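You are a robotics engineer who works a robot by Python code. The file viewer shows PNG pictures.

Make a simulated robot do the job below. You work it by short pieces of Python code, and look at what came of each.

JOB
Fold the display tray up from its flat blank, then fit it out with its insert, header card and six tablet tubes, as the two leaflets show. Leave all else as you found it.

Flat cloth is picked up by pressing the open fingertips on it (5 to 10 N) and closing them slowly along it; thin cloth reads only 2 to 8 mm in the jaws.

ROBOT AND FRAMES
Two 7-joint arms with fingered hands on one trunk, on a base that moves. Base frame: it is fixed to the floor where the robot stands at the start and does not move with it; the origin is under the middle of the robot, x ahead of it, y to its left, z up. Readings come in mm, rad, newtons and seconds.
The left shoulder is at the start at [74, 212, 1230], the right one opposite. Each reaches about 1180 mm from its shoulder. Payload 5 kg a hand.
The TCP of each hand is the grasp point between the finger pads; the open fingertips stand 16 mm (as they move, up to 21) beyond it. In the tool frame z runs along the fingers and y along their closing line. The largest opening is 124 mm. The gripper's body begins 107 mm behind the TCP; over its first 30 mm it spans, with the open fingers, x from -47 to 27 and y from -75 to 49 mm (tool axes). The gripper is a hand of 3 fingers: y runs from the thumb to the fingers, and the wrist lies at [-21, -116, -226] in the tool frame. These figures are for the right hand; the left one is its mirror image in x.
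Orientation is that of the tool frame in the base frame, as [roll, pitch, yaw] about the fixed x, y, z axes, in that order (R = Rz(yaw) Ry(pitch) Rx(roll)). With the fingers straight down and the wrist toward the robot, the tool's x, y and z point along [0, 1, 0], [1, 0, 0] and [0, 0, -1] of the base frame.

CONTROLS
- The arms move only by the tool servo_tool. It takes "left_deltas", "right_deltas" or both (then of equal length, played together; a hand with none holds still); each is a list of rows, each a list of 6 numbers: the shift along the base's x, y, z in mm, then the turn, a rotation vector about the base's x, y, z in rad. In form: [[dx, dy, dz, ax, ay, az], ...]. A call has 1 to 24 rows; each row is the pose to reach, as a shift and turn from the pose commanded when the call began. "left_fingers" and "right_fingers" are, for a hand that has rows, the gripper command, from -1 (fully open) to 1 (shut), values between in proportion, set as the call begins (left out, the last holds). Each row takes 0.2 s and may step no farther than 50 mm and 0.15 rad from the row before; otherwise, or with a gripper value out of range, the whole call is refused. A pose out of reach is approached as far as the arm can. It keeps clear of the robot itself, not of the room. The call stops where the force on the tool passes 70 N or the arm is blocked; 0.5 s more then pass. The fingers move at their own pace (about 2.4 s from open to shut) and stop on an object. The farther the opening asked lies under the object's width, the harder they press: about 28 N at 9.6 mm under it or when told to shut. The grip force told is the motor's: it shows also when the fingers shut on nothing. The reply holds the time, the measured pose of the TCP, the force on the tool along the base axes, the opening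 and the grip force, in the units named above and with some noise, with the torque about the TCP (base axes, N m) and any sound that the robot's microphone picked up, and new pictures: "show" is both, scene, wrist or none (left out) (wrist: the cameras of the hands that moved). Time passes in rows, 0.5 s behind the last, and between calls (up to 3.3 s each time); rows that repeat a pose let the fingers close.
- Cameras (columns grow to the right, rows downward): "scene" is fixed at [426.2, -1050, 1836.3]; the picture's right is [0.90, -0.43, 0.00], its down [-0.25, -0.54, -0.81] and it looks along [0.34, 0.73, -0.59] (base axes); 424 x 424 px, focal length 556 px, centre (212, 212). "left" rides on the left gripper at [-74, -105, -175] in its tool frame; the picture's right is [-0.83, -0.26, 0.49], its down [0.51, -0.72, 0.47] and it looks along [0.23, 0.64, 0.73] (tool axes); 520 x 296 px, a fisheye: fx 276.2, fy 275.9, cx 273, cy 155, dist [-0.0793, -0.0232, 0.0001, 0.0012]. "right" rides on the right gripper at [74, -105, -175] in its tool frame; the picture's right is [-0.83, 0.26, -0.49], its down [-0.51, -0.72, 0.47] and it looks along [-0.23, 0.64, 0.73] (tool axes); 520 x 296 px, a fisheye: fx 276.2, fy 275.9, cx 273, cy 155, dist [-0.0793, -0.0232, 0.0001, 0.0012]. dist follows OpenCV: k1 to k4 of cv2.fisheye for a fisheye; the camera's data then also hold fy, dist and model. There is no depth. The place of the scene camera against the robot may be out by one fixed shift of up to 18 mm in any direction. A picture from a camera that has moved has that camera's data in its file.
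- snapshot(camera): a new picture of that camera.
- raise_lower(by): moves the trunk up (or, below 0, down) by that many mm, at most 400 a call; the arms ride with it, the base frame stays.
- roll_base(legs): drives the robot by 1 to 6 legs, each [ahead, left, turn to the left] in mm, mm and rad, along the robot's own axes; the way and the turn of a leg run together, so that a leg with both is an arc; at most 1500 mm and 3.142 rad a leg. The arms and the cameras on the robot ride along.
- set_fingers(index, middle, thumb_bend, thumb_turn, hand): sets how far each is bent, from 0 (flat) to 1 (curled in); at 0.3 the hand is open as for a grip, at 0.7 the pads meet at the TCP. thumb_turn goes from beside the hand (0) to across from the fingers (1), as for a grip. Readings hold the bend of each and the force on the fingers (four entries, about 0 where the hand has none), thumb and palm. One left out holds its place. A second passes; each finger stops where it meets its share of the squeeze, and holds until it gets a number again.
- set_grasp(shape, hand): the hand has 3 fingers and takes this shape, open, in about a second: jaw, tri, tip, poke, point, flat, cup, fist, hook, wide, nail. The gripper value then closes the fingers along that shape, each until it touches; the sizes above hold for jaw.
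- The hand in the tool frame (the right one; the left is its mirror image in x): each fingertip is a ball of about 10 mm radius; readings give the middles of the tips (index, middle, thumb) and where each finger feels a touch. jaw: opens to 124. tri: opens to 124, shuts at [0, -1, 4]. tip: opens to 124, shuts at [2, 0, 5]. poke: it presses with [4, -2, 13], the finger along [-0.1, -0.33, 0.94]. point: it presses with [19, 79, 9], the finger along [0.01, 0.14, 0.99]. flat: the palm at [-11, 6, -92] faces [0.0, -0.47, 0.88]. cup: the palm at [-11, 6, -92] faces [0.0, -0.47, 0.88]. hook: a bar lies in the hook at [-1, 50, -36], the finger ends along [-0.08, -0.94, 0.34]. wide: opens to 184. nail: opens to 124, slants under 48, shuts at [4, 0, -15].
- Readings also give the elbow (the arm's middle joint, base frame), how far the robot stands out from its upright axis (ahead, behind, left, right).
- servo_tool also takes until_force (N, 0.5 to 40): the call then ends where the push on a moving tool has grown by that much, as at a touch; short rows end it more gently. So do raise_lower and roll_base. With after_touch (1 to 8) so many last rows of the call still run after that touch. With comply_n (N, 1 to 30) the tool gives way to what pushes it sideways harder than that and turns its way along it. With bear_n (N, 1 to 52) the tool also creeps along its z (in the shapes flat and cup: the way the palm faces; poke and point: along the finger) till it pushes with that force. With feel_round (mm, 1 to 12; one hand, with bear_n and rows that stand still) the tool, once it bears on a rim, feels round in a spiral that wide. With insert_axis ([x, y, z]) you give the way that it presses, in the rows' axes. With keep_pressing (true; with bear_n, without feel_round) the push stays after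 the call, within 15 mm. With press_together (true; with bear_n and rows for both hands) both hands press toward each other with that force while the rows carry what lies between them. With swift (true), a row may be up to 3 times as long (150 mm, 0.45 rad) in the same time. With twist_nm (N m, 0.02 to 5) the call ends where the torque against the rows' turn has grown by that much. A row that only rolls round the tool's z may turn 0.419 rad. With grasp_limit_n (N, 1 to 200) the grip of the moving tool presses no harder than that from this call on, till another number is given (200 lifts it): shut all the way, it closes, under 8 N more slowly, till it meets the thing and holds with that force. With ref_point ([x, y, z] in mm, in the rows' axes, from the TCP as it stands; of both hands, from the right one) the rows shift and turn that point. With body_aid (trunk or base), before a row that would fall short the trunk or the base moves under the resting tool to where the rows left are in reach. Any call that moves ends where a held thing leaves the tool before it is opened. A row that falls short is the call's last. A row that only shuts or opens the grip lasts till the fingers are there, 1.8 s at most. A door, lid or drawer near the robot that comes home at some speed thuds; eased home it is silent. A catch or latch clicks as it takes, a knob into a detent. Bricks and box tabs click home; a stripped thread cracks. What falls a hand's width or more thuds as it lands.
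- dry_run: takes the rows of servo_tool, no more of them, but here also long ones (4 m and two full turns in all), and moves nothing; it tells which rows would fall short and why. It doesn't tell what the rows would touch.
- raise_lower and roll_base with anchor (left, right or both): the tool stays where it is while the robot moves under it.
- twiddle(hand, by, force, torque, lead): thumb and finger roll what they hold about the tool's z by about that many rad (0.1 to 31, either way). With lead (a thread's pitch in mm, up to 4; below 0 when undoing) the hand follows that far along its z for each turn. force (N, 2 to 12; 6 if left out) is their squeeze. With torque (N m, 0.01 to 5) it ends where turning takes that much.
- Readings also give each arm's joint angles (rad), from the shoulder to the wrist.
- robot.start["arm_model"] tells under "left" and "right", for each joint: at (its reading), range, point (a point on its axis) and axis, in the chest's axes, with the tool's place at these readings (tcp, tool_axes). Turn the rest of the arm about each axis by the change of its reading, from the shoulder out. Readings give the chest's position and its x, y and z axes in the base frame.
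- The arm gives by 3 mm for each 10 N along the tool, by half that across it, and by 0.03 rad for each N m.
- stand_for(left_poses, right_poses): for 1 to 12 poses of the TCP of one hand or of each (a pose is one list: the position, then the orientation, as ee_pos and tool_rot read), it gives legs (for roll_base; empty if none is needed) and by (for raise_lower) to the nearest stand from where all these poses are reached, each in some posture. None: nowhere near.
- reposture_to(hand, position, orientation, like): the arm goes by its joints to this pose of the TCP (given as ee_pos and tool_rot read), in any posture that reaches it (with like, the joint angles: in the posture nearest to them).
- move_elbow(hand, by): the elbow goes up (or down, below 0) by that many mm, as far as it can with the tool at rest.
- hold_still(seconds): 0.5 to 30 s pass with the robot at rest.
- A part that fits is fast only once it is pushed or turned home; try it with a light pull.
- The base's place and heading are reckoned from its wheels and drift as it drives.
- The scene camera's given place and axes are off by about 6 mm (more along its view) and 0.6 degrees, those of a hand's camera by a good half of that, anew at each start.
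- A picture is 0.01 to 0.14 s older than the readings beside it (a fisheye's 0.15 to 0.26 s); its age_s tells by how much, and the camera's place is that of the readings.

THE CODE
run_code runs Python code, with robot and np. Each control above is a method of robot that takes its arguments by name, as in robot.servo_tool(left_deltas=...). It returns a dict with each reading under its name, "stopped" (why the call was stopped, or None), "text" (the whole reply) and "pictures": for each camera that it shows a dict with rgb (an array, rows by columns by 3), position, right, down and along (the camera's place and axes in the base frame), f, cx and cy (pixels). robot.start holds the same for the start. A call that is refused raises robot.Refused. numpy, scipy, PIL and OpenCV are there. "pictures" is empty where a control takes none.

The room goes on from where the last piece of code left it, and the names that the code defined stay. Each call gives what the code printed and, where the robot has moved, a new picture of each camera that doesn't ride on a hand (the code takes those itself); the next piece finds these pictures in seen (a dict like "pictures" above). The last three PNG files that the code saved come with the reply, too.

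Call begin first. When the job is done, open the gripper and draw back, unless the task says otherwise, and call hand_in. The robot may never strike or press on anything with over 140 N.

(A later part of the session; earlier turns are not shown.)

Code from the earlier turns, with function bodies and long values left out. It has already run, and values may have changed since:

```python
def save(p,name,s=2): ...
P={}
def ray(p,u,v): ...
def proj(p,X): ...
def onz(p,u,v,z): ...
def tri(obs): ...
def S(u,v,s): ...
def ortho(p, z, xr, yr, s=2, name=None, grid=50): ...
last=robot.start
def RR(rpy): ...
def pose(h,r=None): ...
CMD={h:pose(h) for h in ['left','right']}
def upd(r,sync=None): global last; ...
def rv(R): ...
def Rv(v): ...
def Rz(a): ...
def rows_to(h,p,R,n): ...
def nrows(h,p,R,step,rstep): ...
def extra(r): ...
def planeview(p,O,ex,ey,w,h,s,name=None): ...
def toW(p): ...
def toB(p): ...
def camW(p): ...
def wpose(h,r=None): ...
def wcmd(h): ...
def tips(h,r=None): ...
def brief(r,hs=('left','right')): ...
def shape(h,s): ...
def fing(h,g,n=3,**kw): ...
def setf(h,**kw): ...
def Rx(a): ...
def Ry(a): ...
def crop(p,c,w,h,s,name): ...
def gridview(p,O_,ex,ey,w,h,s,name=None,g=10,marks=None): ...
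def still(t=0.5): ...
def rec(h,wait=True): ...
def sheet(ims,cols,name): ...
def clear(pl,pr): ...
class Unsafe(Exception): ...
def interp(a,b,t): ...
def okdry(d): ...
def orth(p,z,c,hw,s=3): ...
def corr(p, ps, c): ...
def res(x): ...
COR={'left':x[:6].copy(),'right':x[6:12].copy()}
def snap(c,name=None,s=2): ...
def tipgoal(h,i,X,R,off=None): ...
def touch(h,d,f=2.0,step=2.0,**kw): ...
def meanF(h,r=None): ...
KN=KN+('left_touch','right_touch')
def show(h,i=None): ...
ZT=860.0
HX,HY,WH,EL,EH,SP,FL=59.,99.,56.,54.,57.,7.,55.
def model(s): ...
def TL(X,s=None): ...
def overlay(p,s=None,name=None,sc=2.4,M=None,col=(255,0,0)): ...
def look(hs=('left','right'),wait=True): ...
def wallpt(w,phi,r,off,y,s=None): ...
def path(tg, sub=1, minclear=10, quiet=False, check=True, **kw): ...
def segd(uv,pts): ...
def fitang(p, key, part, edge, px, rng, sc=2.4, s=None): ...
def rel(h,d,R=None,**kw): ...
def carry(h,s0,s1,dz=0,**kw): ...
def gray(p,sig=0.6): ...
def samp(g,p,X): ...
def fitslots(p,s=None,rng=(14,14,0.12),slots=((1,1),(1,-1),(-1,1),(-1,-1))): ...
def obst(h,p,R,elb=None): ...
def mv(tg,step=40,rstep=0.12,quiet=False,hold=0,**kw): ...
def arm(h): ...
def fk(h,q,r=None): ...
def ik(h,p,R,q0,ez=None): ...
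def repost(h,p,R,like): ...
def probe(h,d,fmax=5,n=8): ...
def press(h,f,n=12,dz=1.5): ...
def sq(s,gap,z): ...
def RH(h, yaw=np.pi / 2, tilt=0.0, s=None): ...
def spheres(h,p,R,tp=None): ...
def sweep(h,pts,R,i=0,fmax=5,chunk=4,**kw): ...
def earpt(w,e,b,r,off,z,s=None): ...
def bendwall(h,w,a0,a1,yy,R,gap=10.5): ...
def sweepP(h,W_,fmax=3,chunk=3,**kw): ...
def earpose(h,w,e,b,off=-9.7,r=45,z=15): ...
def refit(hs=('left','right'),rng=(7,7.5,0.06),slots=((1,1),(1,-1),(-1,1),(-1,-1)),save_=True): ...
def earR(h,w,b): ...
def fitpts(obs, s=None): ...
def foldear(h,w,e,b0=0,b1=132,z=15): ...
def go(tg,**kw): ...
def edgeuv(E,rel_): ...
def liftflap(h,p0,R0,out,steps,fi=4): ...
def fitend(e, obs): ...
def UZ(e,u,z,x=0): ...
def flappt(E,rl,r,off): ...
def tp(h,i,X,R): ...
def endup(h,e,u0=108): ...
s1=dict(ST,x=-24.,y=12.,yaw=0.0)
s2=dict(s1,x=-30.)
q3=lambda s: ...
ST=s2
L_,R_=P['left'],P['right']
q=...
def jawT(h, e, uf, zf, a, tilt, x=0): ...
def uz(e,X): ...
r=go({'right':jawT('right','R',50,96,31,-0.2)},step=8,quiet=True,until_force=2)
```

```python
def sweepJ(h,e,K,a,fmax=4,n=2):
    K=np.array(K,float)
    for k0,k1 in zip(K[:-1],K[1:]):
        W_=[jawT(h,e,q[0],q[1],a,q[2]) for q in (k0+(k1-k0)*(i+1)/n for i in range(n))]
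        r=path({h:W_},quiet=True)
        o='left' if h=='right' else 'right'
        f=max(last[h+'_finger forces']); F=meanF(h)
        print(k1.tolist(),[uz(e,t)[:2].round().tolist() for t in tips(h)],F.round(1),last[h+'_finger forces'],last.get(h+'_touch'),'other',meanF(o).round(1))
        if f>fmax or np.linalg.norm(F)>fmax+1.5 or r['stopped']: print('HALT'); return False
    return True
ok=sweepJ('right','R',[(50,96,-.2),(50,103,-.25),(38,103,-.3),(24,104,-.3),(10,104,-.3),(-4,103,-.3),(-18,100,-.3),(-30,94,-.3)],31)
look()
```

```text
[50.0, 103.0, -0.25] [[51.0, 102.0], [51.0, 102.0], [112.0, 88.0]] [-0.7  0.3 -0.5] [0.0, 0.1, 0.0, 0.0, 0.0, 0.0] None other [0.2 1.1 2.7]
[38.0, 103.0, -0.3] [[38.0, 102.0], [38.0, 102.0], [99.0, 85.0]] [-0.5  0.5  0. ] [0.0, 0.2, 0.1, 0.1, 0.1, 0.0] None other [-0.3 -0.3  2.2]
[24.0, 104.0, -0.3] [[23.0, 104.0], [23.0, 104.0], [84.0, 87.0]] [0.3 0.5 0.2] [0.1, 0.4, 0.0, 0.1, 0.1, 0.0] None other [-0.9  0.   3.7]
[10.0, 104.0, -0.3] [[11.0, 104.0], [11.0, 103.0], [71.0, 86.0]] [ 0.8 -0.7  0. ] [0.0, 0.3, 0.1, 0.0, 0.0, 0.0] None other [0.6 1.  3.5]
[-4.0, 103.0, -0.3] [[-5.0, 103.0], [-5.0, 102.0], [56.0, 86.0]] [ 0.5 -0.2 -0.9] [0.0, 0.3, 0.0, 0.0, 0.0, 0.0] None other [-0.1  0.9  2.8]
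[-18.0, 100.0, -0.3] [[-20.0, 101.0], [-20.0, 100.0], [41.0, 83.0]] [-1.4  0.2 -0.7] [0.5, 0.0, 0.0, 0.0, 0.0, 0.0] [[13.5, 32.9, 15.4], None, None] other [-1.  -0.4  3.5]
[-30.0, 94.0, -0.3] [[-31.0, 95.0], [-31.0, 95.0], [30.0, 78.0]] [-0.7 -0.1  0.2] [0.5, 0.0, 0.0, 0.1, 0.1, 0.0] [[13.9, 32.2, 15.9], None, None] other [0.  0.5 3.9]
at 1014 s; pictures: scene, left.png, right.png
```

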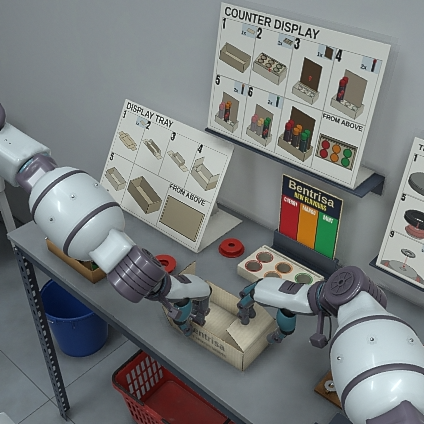

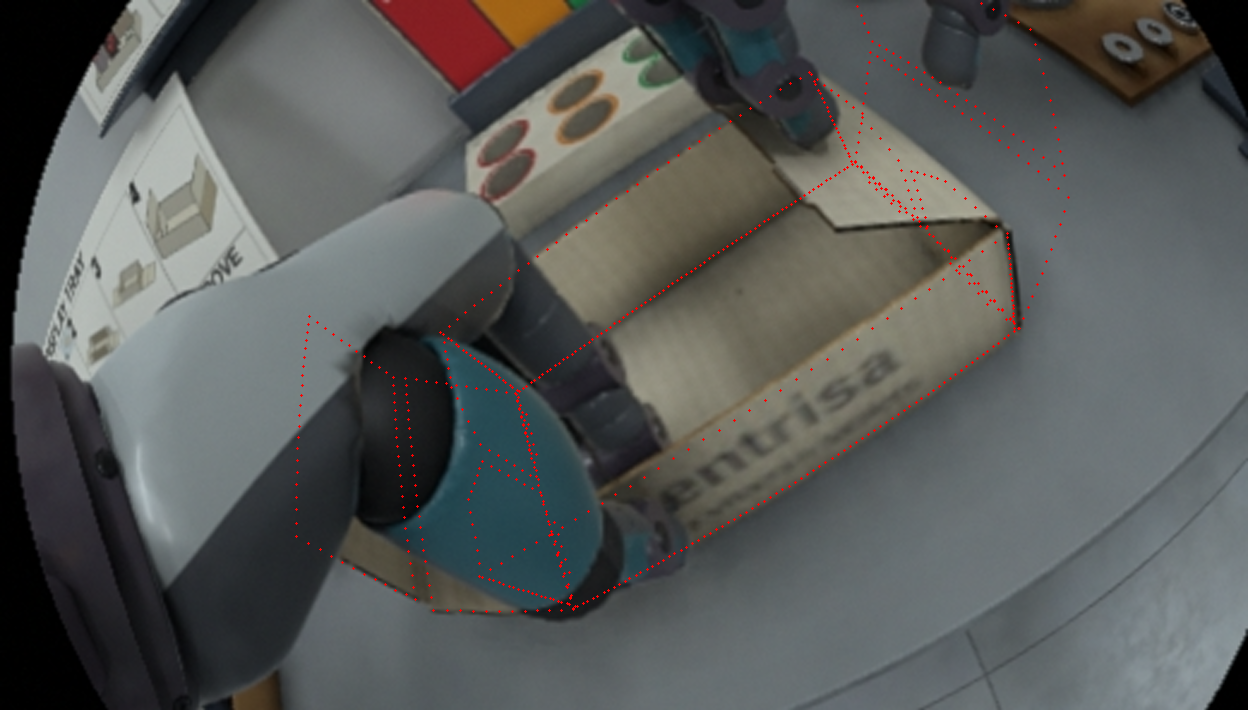

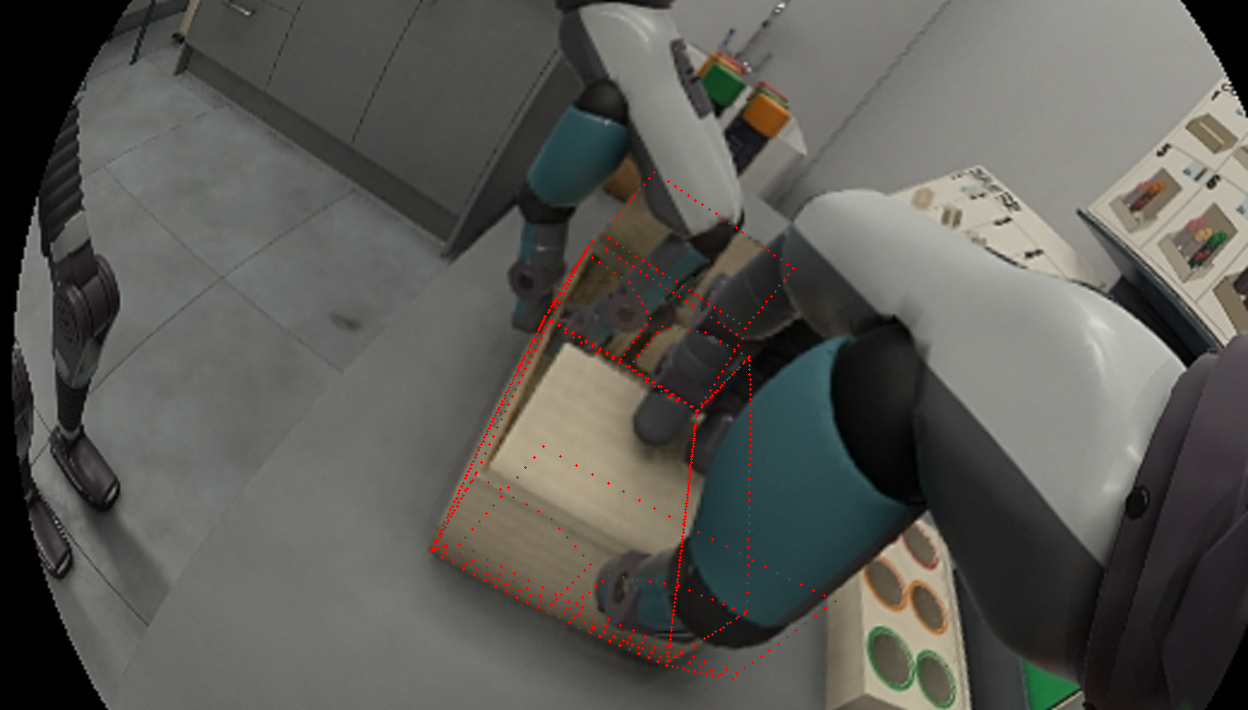

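```python
ST['R']=90
ok=sweepJ('right','R',[(-30,94,-.3),(-38,85,-.3),(-44,75,-.3),(-46,66,-.28),(-47,57,-.25),(-48,48,-.2)],31,fmax=3)
ST['R1']=ST['R2']=60
look()
```

```text
[-38.0, 85.0, -0.3] [[-39.0, 86.0], [-39.0, 85.0], [22.0, 69.0]] [ 0.5 -0.4 -0.1] [0.6, 0.3, 0.0, 0.1, 0.0, 0.0] [[14.6, 31.8, 16.4], None, None] other [0.5 0.7 2.9]
[-44.0, 75.0, -0.3] [[-46.0, 75.0], [-45.0, 75.0], [16.0, 58.0]] [-0.2 -0.8  0.5] [0.0, 1.1, 0.1, 0.0, 0.1, 0.0] [None, [-9.7, 29.3, 16.1], None] other [-0.1  0.7  4.2]
[-46.0, 66.0, -0.28] [[-47.0, 65.0], [-47.0, 64.0], [14.0, 49.0]] [0.7 0.1 1.8] [0.0, 0.8, 0.1, 0.0, 0.0, 0.0] [None, [-12.7, 29.3, 17.0], None] other [0.1 0.4 4.1]
[-47.0, 57.0, -0.25] [[-48.0, 57.0], [-48.0, 56.0], [14.0, 42.0]] [-0.8  0.7  0.5] [0.1, 1.1, 0.1, 0.0, 0.0, 0.0] [None, [-10.0, 29.6, 15.8], None] other [ 0.8 -0.1  2.7]
[-48.0, 48.0, -0.2] [[-49.0, 48.0], [-50.0, 49.0], [13.0, 37.0]] [1.  0.4 0.1] [0.0, 0.9, 0.0, 0.1, 0.0, 0.0] [None, [-14.2, 29.0, 17.2], None] other [-0.4 -0.5  3.5]
at 1019 s; pictures: scene, left.png, right.png
```

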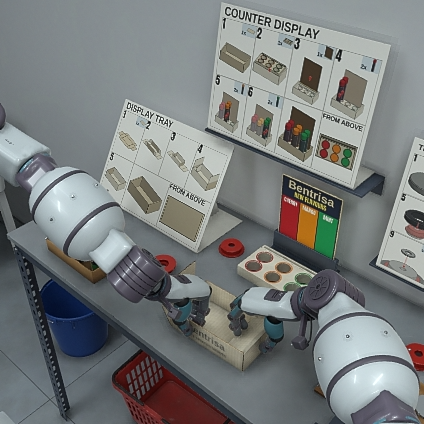

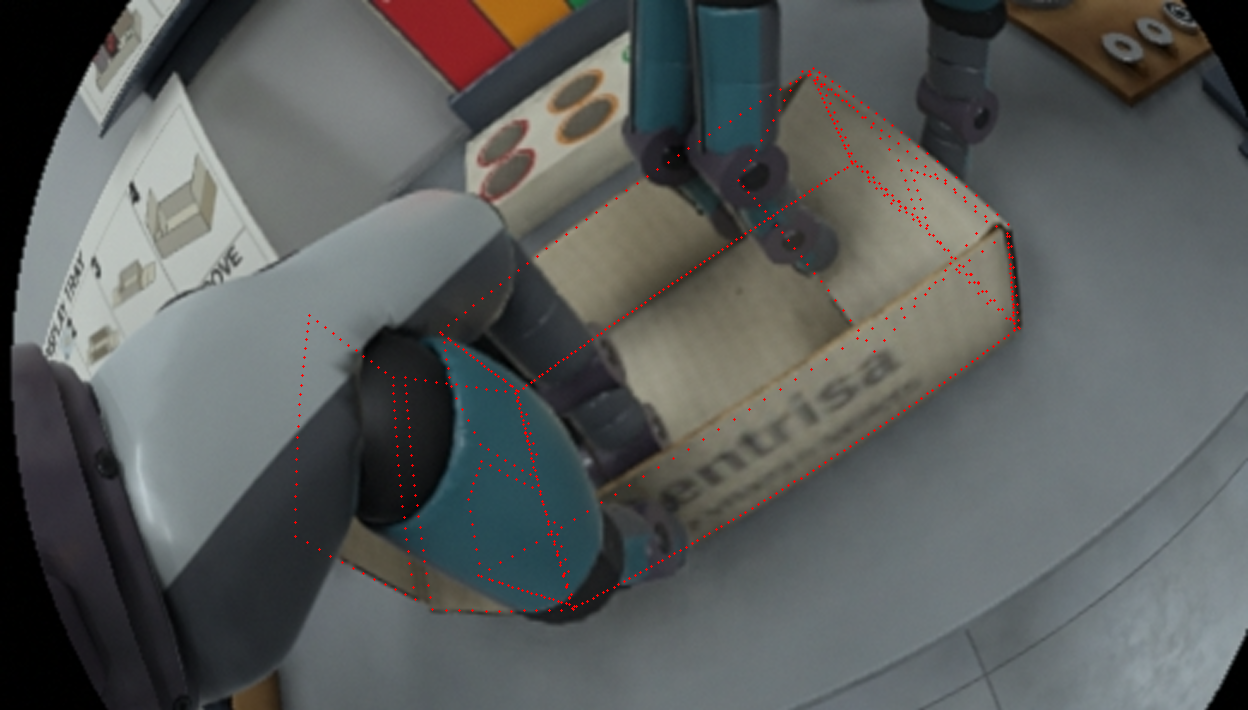

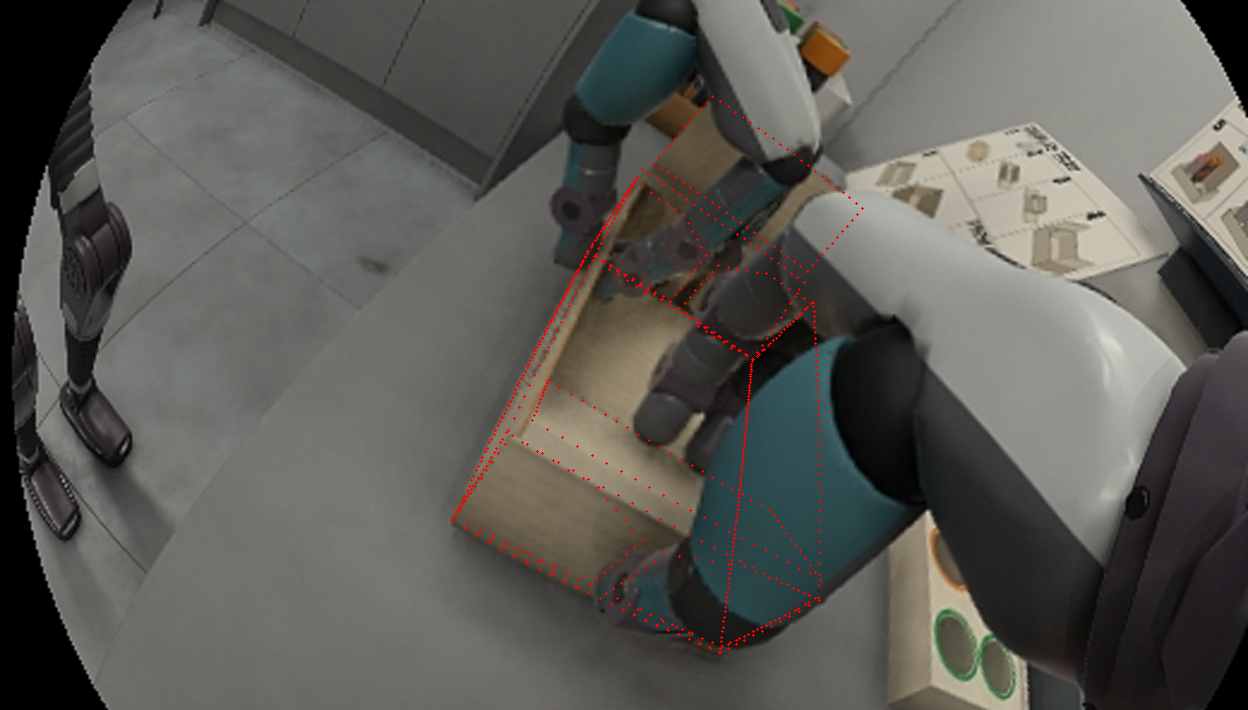

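```python
def closeJ(h,e,steps,fmax=4,lim=8):
    o='left' if h=='right' else 'right'
    for g,uf,zf,tilt in steps:
        a=40.5-31*g; T=jawT(h,e,uf,zf,a,tilt); c=wcmd(h)
        r=path({h:[interp(c,T,0.6),T,T]},quiet=True,**{h+'_fingers':g,'grasp_limit_n':lim})
        f=max(last[h+'_finger forces']); F=meanF(h)
        print(g,[uz(e,t)[:2].round(1).tolist() for t in tips(h)],F.round(1),last[h+'_finger forces'],'w',last[h+'_gripper_width'],'other',meanF(o).round(1),last[o+'_grasp_force'])
        if f>fmax or np.linalg.norm(F)>fmax+1.5 or r['stopped']: print('HALT'); return False
    return True
ok=sweepJ('right','R',[(-48,48,-.2),(-47,42,-.17)],31,fmax=3)
ok=ok and closeJ('right','R',[(0.42,-42,34,-.14),(0.55,-34.5,27,-.1),(0.66,-27.5,22,-.05)])
ST['R1']=ST['R2']=82
look()
```

```text
[-47.0, 42.0, -0.17] [[-48.0, 42.0], [-48.0, 42.0], [14.0, 32.0]] [-0.6  1.2  0.8] [0.0, 0.7, 0.1, 0.0, 0.0, 0.0] [None, [-15.3, 27.5, 16.4], None] other [ 0.4 -1.1  3.6]
0.42 [[-40.3, 34.8], [-41.0, 34.8], [10.0, 28.6]] [ 0.3 -2.8  0.7] [1.0, 0.0, 0.0, 0.1, 2.9, 0.0] w 36.1 other [1.  0.8 3.4] 14.7
0.55 [[-31.9, 28.1], [-33.5, 27.9], [9.5, 24.5]] [-1.  -4.   3.1] [0.9, 0.0, 0.0, 0.0, 4.4, 0.0] w 29.7 other [-0.2  1.1  3.7] 14.1
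HALT
at 1022 s; pictures: scene, left.png, right.png
```

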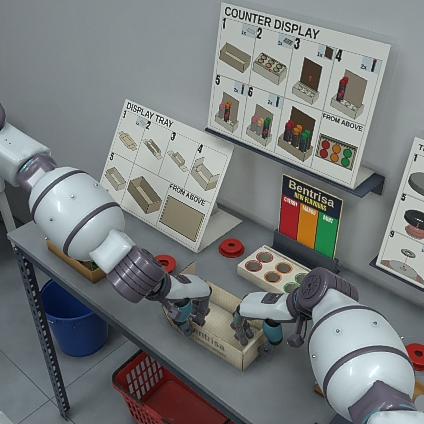

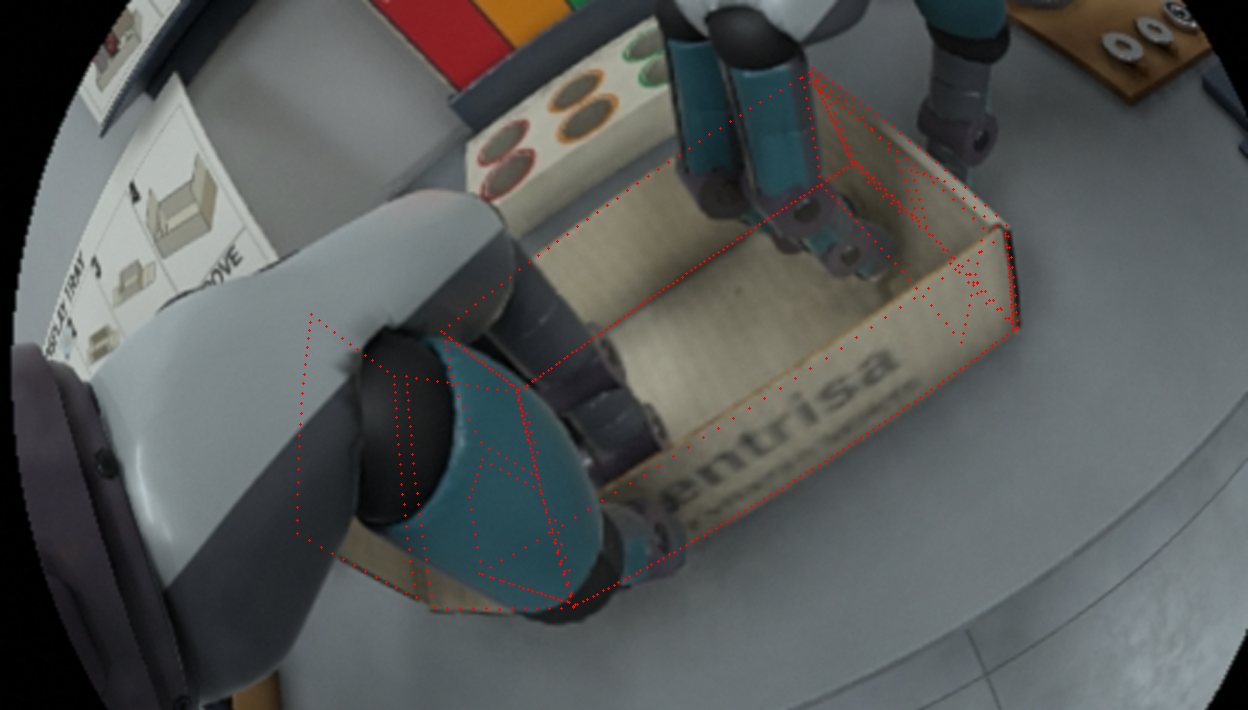

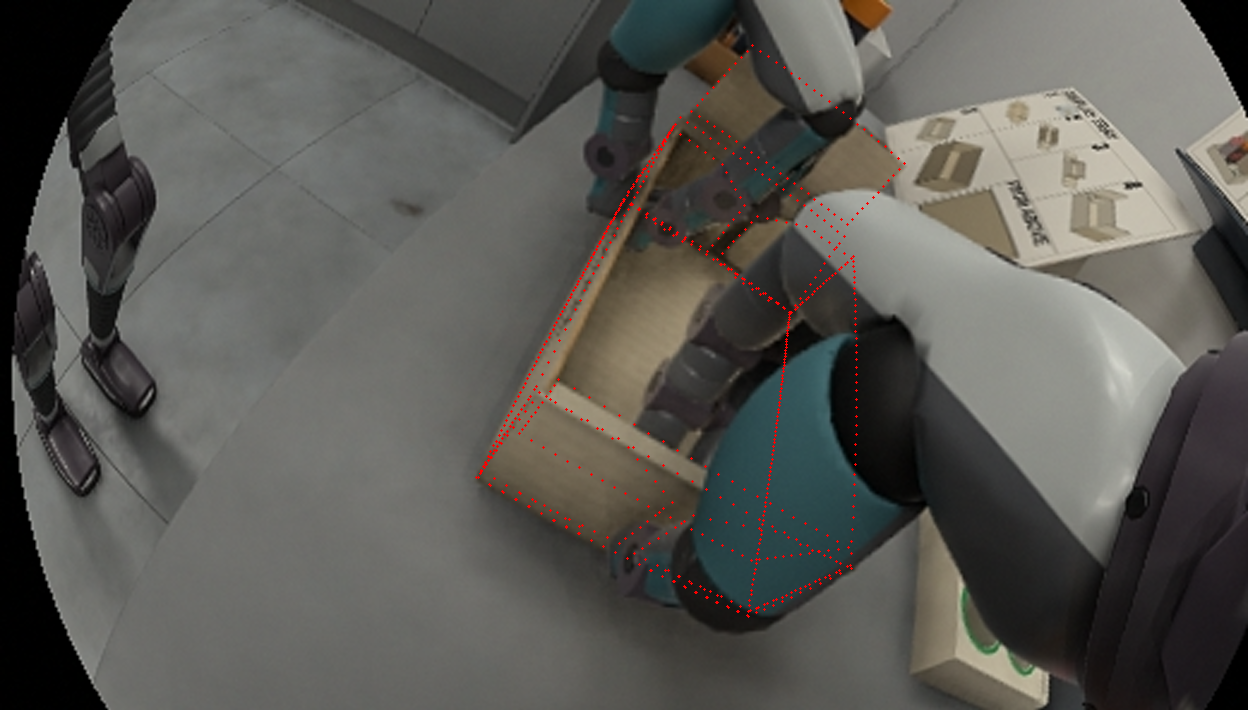

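```python
def closeJ(h,e,steps,fmax=5,lim=8,ut=11.5):
    o='left' if h=='right' else 'right'
    for g,zf,tilt in steps:
        a=38.5-31.5*g; T=jawT(h,e,ut-2*a+1,zf,a,tilt); c=wcmd(h)
        r=path({h:[interp(c,T,0.7),T,T]},quiet=True,**{h+'_fingers':g,'grasp_limit_n':lim})
        f=max(last[h+'_finger forces']); F=meanF(h)
        print(g,[uz(e,t)[:2].round(1).tolist() for t in tips(h)],F.round(1),last[h+'_finger forces'],'w',last[h+'_gripper_width'],'other',meanF(o).round(1),last[o+'_grasp_force'])
        if f>fmax or np.linalg.norm(F)>fmax+1.5 or r['stopped']: print('HALT'); return False
    return True
ok=closeJ('right','R',[(0.64,23,-.06),(0.72,20,-.03),(0.79,19,0)])
ST['R1']=ST['R2']=89
look()
```

```text
0.64 [[-23.3, 23.6], [-24.9, 24.0], [12.4, 23.0]] [ 0.7 -1.   0.5] [1.0, 0.0, 0.0, 0.1, 2.0, 0.0] w 24.1 other [-0.2  0.7  3.7] 13.9
0.72 [[-17.8, 21.0], [-20.0, 20.1], [12.6, 21.5]] [ 0.8 -1.5  2.2] [1.0, 0.0, 0.0, 0.0, 2.0, 0.0] w 18.5 other [-0.8  1.8  3.6] 14.1
0.79 [[-14.2, 20.1], [-15.8, 19.1], [11.2, 21.8]] [ 0.3 -1.9  2.1] [1.0, 0.0, 0.0, 0.0, 2.7, 0.0] w 15.1 other [-1.1  1.1  3.4] 13.8
at 1026 s; pictures: scene, left.png, right.png
```

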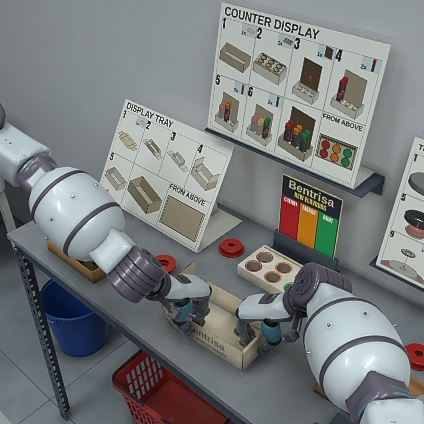

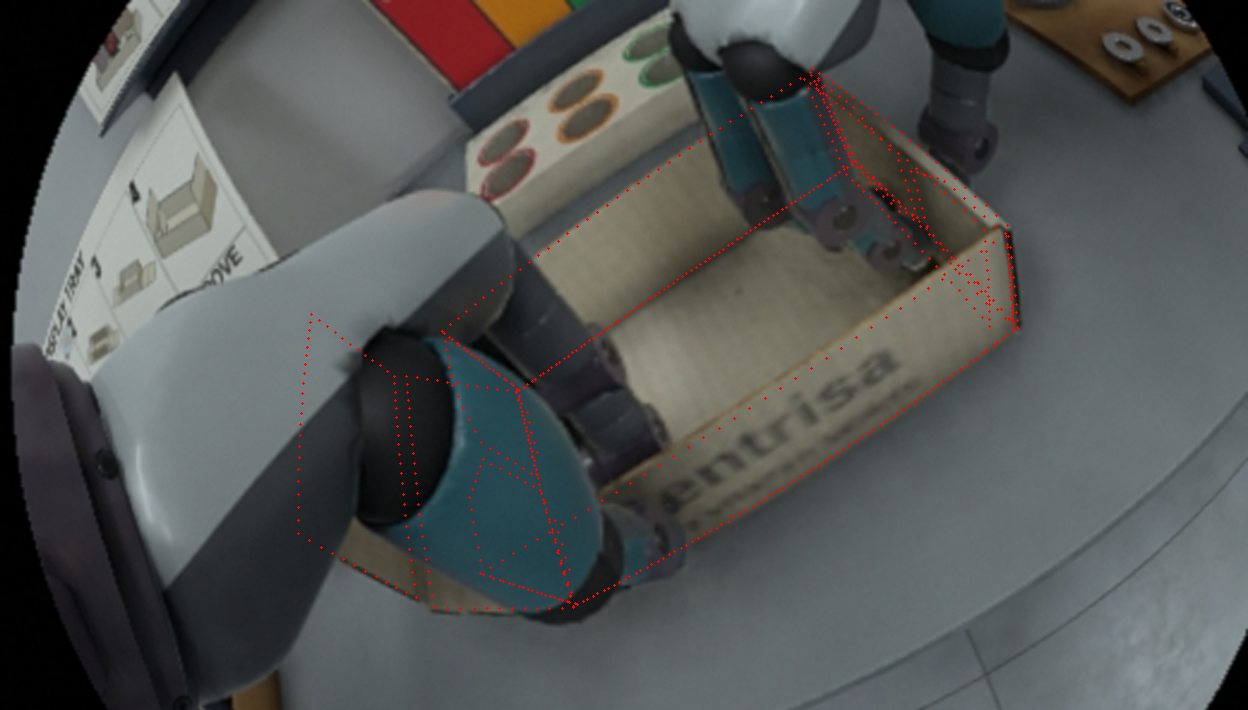

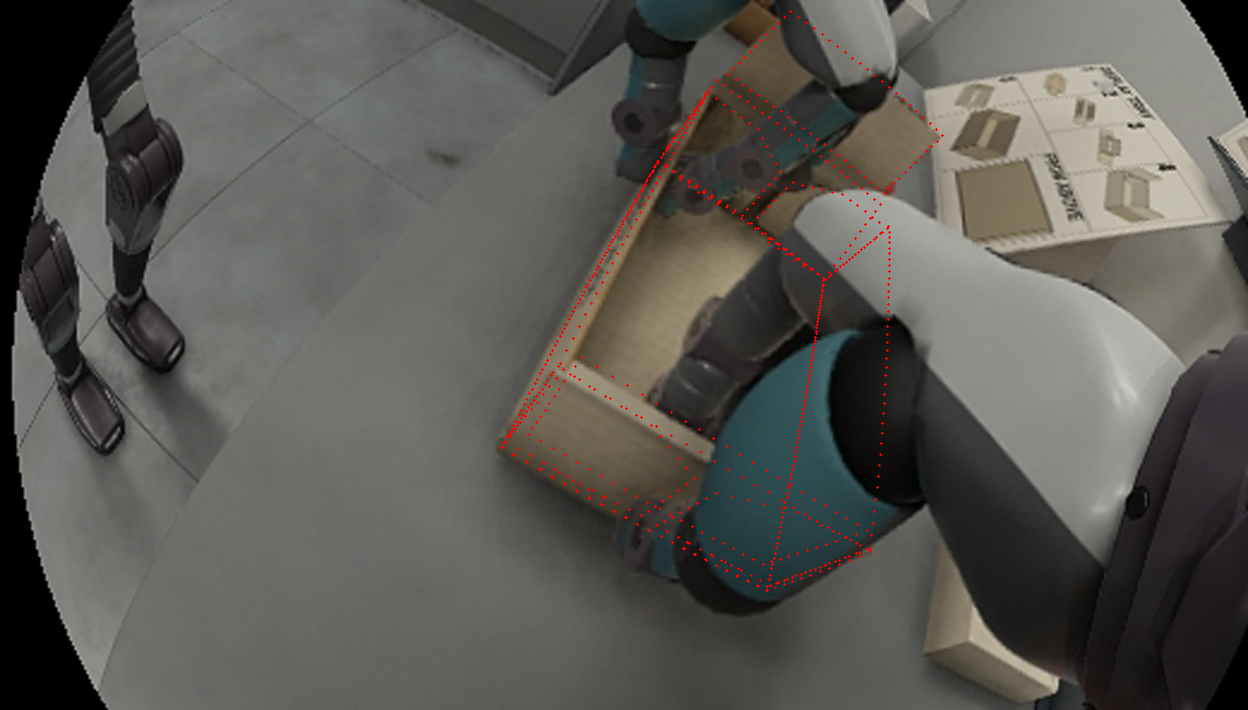

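```python
print(last['right_fingertips'],last['right_bend'],last['right_grasp_force'])
rel('right',-Rz(ST['yaw'])@np.array([0,1.0,0]),quiet=True,check=False)
r=fing('right',1.0,n=8,grasp_limit_n=8); print(extra(r)); brief(r); print([uz('R',t)[:2].round(1).tolist() for t in tips('right')])
still(); print(extra(last)); print(meanF('right').round(1),last['right_finger forces'],last['right_fingertips'],last.get('right_touch'))
look()
```

```text
[[8.3, 13.8, 3.3], [-14.8, 15.2, 4.2], [0.3, -11.7, 1.6]] [0.69, 0.67, 0.67, 1.0] 5.1

t=1028.6 stop=None
 l p=[-89.8, 50.8, 895.4] F=[0.6, 1.5, 4.3] T=[0.02, -0.03, 0.05] w=0.0 g=14.2 ff=[9.4, 3.6, 0.0, 0.0, 13.2, 0.0] tips=[[-83.6, 43.2, 890.3], [-83.5, 66.8, 889.7], [-99.6, 51.0, 892.6]]
 r p=[-28.5, -86.9, 882.7] F=[0.6, -0.4, -0.8] T=[0.0, 0.0, 0.0] w=7.6 g=8.0 ff=[3.2, 1.0, 0.0, 0.1, 5.0, 0.1] tips=[[-37.2, -74.9, 878.4], [-13.9, -72.4, 878.6], [-28.0, -97.6, 879.6]]
[[-12.5, 17.4], [-13.6, 17.6], [10.6, 18.6]]

[-0.  -0.9  0.3] [3.2, 1.1, 0.0, 0.0, 5.0, 0.1] [[7.8, 12.5, 4.3], [-15.6, 13.4, 4.1], [0.3, -10.7, 3.1]] [[8.6, 3.3, 3.6], [-16.1, 4.2, 3.7], [0.7, -2.3, 2.9]]
at 1030 s; pictures: scene, left.png, right.png
```

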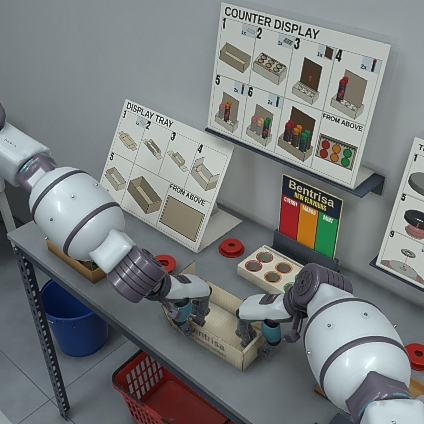

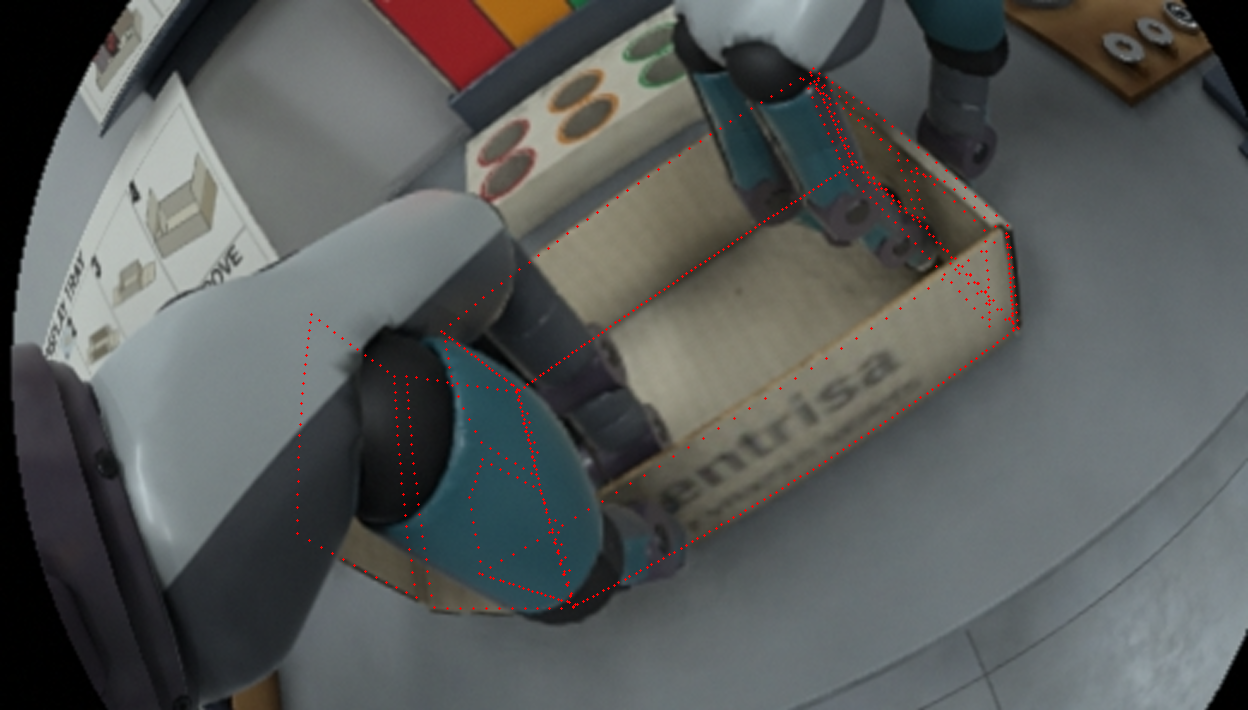

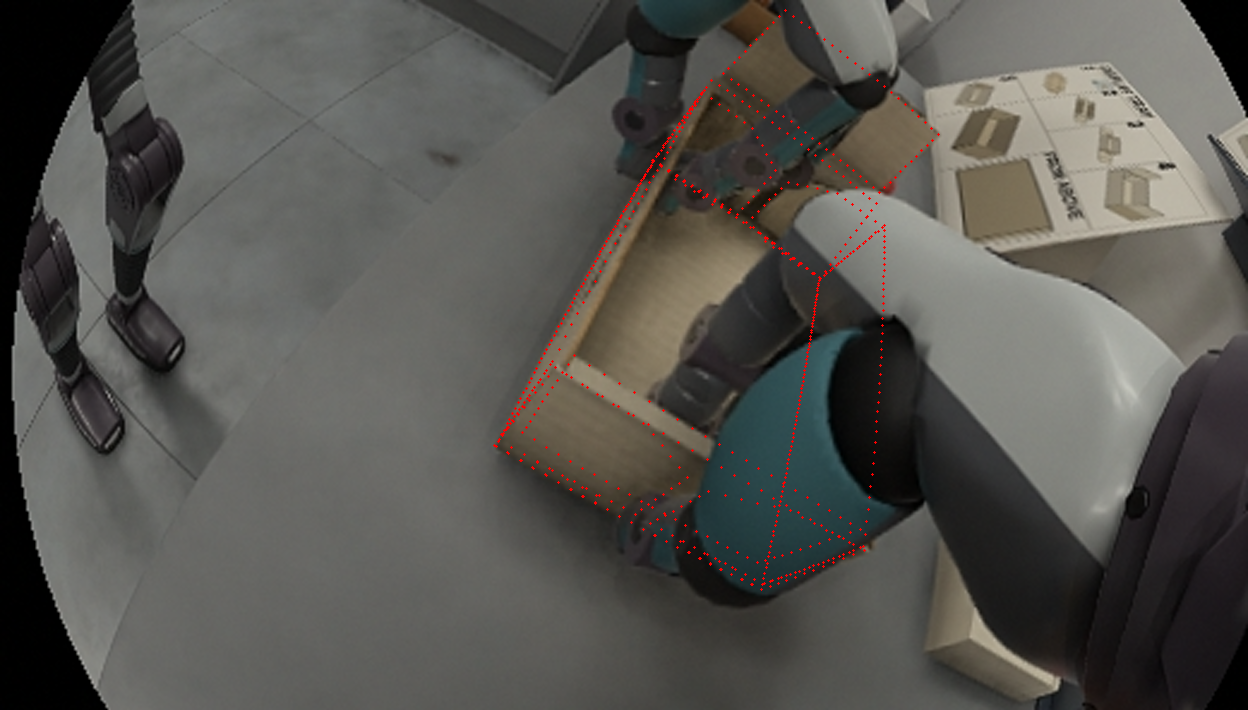

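```python
print(KN); print(last['text'])
r=fing('right',1.0,n=6,grasp_limit_n=15); print('>>',extra(r)); still(); print('>>',extra(last))
print(meanF('right').round(1),last['right_finger forces'],last['right_fingertips'],last.get('right_touch'),last['right_gripper_width'])
p=snap('left'); crop(p,(385,95),90,80,12,'c.png')
```

```text
('time:', 'left_ee', 'left_tool', 'left_ft', 'left_gr', 'left_sh', 'left_be', 'left_finger f', 'left_fingert', 'left_joint', 'left_elb', 'right_ee', 'right_tool', 'right_ft', 'right_gr', 'right_sh', 'right_be', 'right_finger f', 'right_fingert', 'right_joint', 'right_elb', 'trunk travel', 'robot x', 'stands out', 'chest ', 'left joints allow', 'right joints allow', 'stops so far', 'left_mean', 'right_mean', 'left_touch', 'right_touch')
time: 1029.7
left_ee_pos: [729.7, -261.6, 895.4]
left_tool_rot: [-3.14, 0.002, 1.959]
left_ft_force: [-0.7, -0.2, 3.8]
left_mean force: [-0.56, 0.81, 3.49]
left_ft_torque: [-0.02, 0.0, 0.06]
left_gripper_width: 0.0
left_grasp_force: 14.1
left_shape: jaw
left_bend: [0.7, 0.71, 0.69, 1.0]
left_finger forces: [9.4, 3.4, 0.1, 0.0, 13.3, 0.0]
left_fingertips: [[-7.6, 6.2, 5.1], [16.0, 6.3, 5.7], [0.2, -9.8, 2.8]]
left_touch: [[-8.1, 0.2, 5.0], [14.8, -1.3, 4.7], [1.6, -1.6, 3.5]]
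left_joint angles: [2.239, 0.613, -2.082, 2.15, 0.791, -1.208, 1.794]
left_elbow: [413.4, 64.6, 1305.9]
right_ee_pos: [838.2, -366.2, 882.7]
right_tool_rot: [-3.14, 0.0, -2.686]
right_ft_force: [0.6, -1.3, 0.1]
right_mean force: [0.65, -0.57, -0.31]
right_ft_torque: [-0.01, 0.0, -0.03]
right_gripper_width: 7.6
right_grasp_force: 8.5
right_shape: jaw
right_bend: [0.69, 0.69, 0.68, 1.0]
right_finger forces: [3.2, 1.0, 0.0, 0.0, 4.9, 0.1]
right_fingertips: [[7.8, 12.5, 4.3], [-15.6, 13.4, 4.1], [0.3, -10.7, 3.1]]
right_touch: [[7.6, 3.8, 4.7], [-16.1, 3.9, 4.1], [0.1, -1.5, 3.3]]
right_joint angles: [1.88, 0.777, -1.614, 1.632, 1.97, -0.997, -0.97]
right_elbow: [735.1, -863.9, 1181.2]
trunk travel left (down, up): [-434.0, 129.0]
robot x, y, heading: [138.2, -542.0, 0.382]
stands out: [809.0, 260.0, 551.0, 604.0]
chest position: [191.8, -521.0, 1249.9]
chest axes: [[0.8263, 0.3327, -0.4544], [-0.3735, 0.9276, 0.0], [0.4215, 0.1697, 0.8908]]
stops so far: 1, the hardest at 138 N
>> 
>> 
[ 0.1 -0.9 -0.1] [7.9, 3.7, 0.0, 0.0, 12.3, 0.1] [[7.8, 10.7, 4.5], [-15.0, 11.8, 4.0], [-0.8, -10.4, 2.7]] [[8.2, 4.0, 3.6], [-14.8, 4.1, 3.3], [-0.5, -2.1, 3.1]] 5.9
at 1032 s; pictures: scene, c.png
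```

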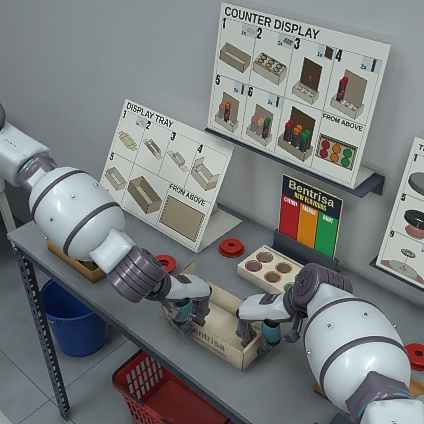

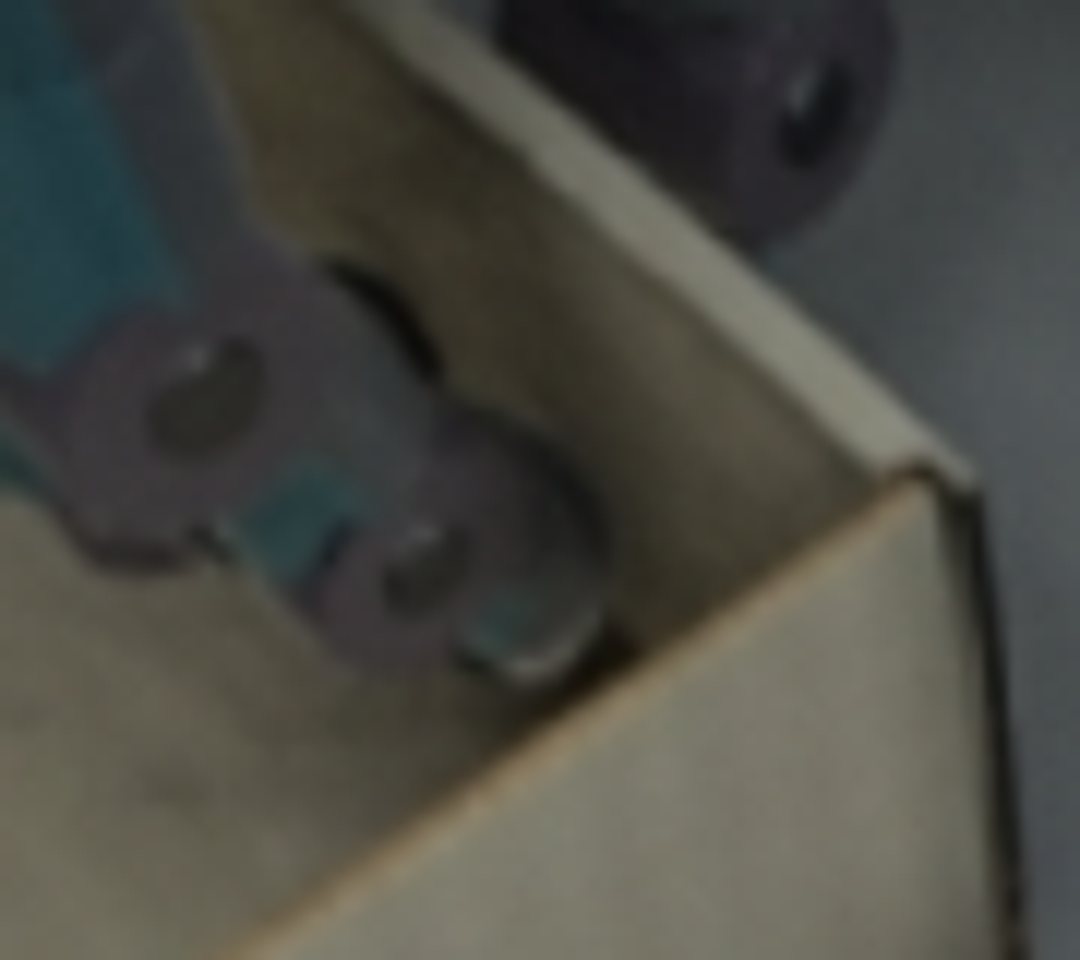

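```python
SND=[]
def upd(r,sync=None):
    global last
    last=r
    for h in (sync or []): CMD[h]=pose(h,r)
    e=extra(r)
    if e: SND.append((r.get('time'),e)); print('  [msg]',r.get('time'),e)
    return r
def snap(c,name=None,s=2):
    r=robot.snapshot(camera=c)
    for l in r['text'].split('\n'):
        if any(w in l.lower() for w in ('sound','click','thud','heard')): print('  [snap msg]',l)
    p=camW(r['pictures'][c])
    if c in COR: p=corr(p,wpose(c),COR[c])
    P[c]=p
    if name: save(p,name,s)
    return p
ok=closeJ('right','R',[(0.62,20,0),(0.45,22,0)],ut=16)
still(); print(last['right_finger forces'],last.get('right_touch'),[uz('R',t)[:2].round(1).tolist() for t in tips('right')])
look()
```

```text
0.62 [[-21.0, 20.8], [-20.0, 20.4], [15.7, 21.9]] [ 0.1  0.3 -1. ] [0.1, 0.2, 0.0, 0.0, 0.1, 0.0] w 18.5 other [-0.   0.8  3.5] 13.9
0.45 [[-32.7, 21.3], [-33.7, 21.1], [20.9, 22.8]] [ 0.4 -0.4 -0.5] [0.0, 0.1, 0.0, 0.1, 0.0, 0.0] w 31.5 other [-0.6  0.9  2.4] 14.1
[0.1, 0.2, 0.1, 0.0, 0.0, 0.0] None [[-32.6, 21.4], [-33.5, 21.2], [21.0, 22.7]]
at 1035 s; pictures: scene, left.png, right.png
```

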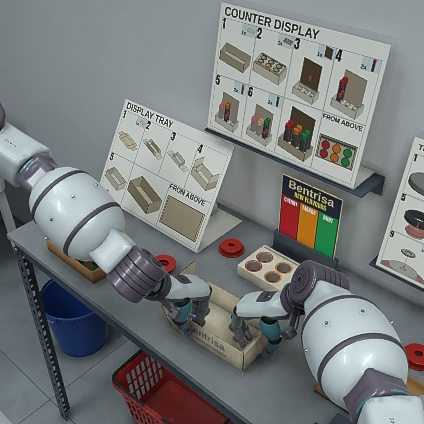

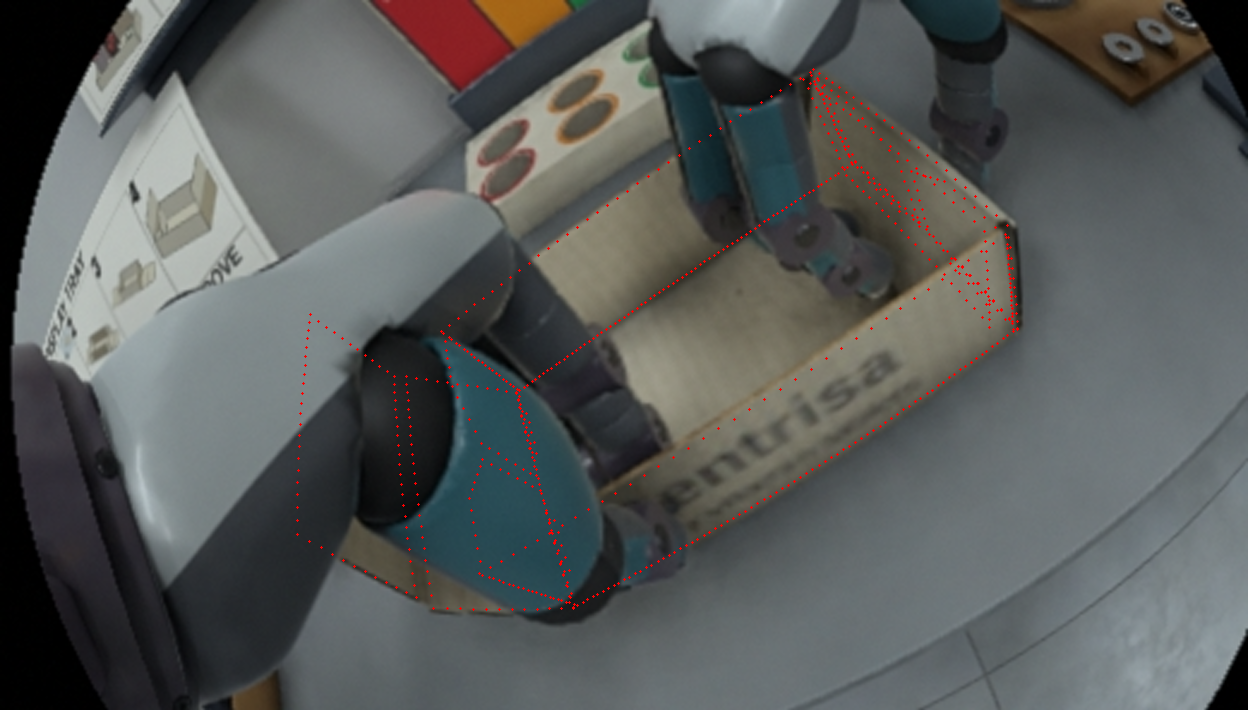

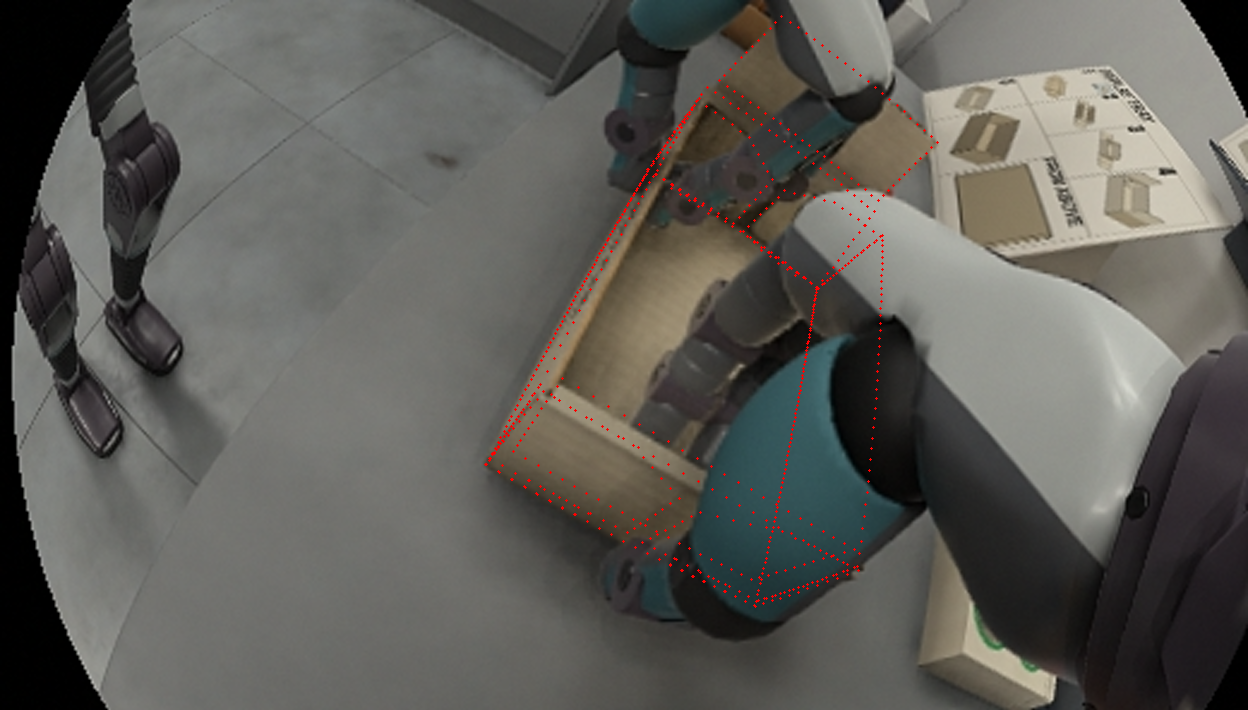

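```python
def stack(c,n=6):
    ps=[snap(c) for i in range(n)]; p=dict(ps[-1]); p['rgb']=np.mean([q['rgb'].astype(float) for q in ps],0).clip(0,255).astype(np.uint8); return p
def bright(p,g=0.7,k=1.0):
    q=dict(p); q['rgb']=(255*np.clip(k*p['rgb']/255.,0,1)**g).astype(np.uint8); return q
pl=stack('left'); crop(bright(pl,0.8,1.2),(375,85),120,120,9,'c.png')
pr=stack('right'); crop(bright(pr,0.8,1.2),(440,75),150,110,8,'d.png')
import os; print([f for f in os.listdir('.') if f.endswith('png')])
```

```text
['a_NR.png', 'a_NL.png', 'o_scene.png', 'a.png', 'o_left.png', 'c.png', 'scene.png', 'a_FR.png', 'a_FL.png', 'd.png', 'o_s.png', 'o_r.png', 'left.png', 'o_l.png', 'o_right.png', 'b.png', 'right.png']
at 1035 s; pictures: c.png, d.png
```

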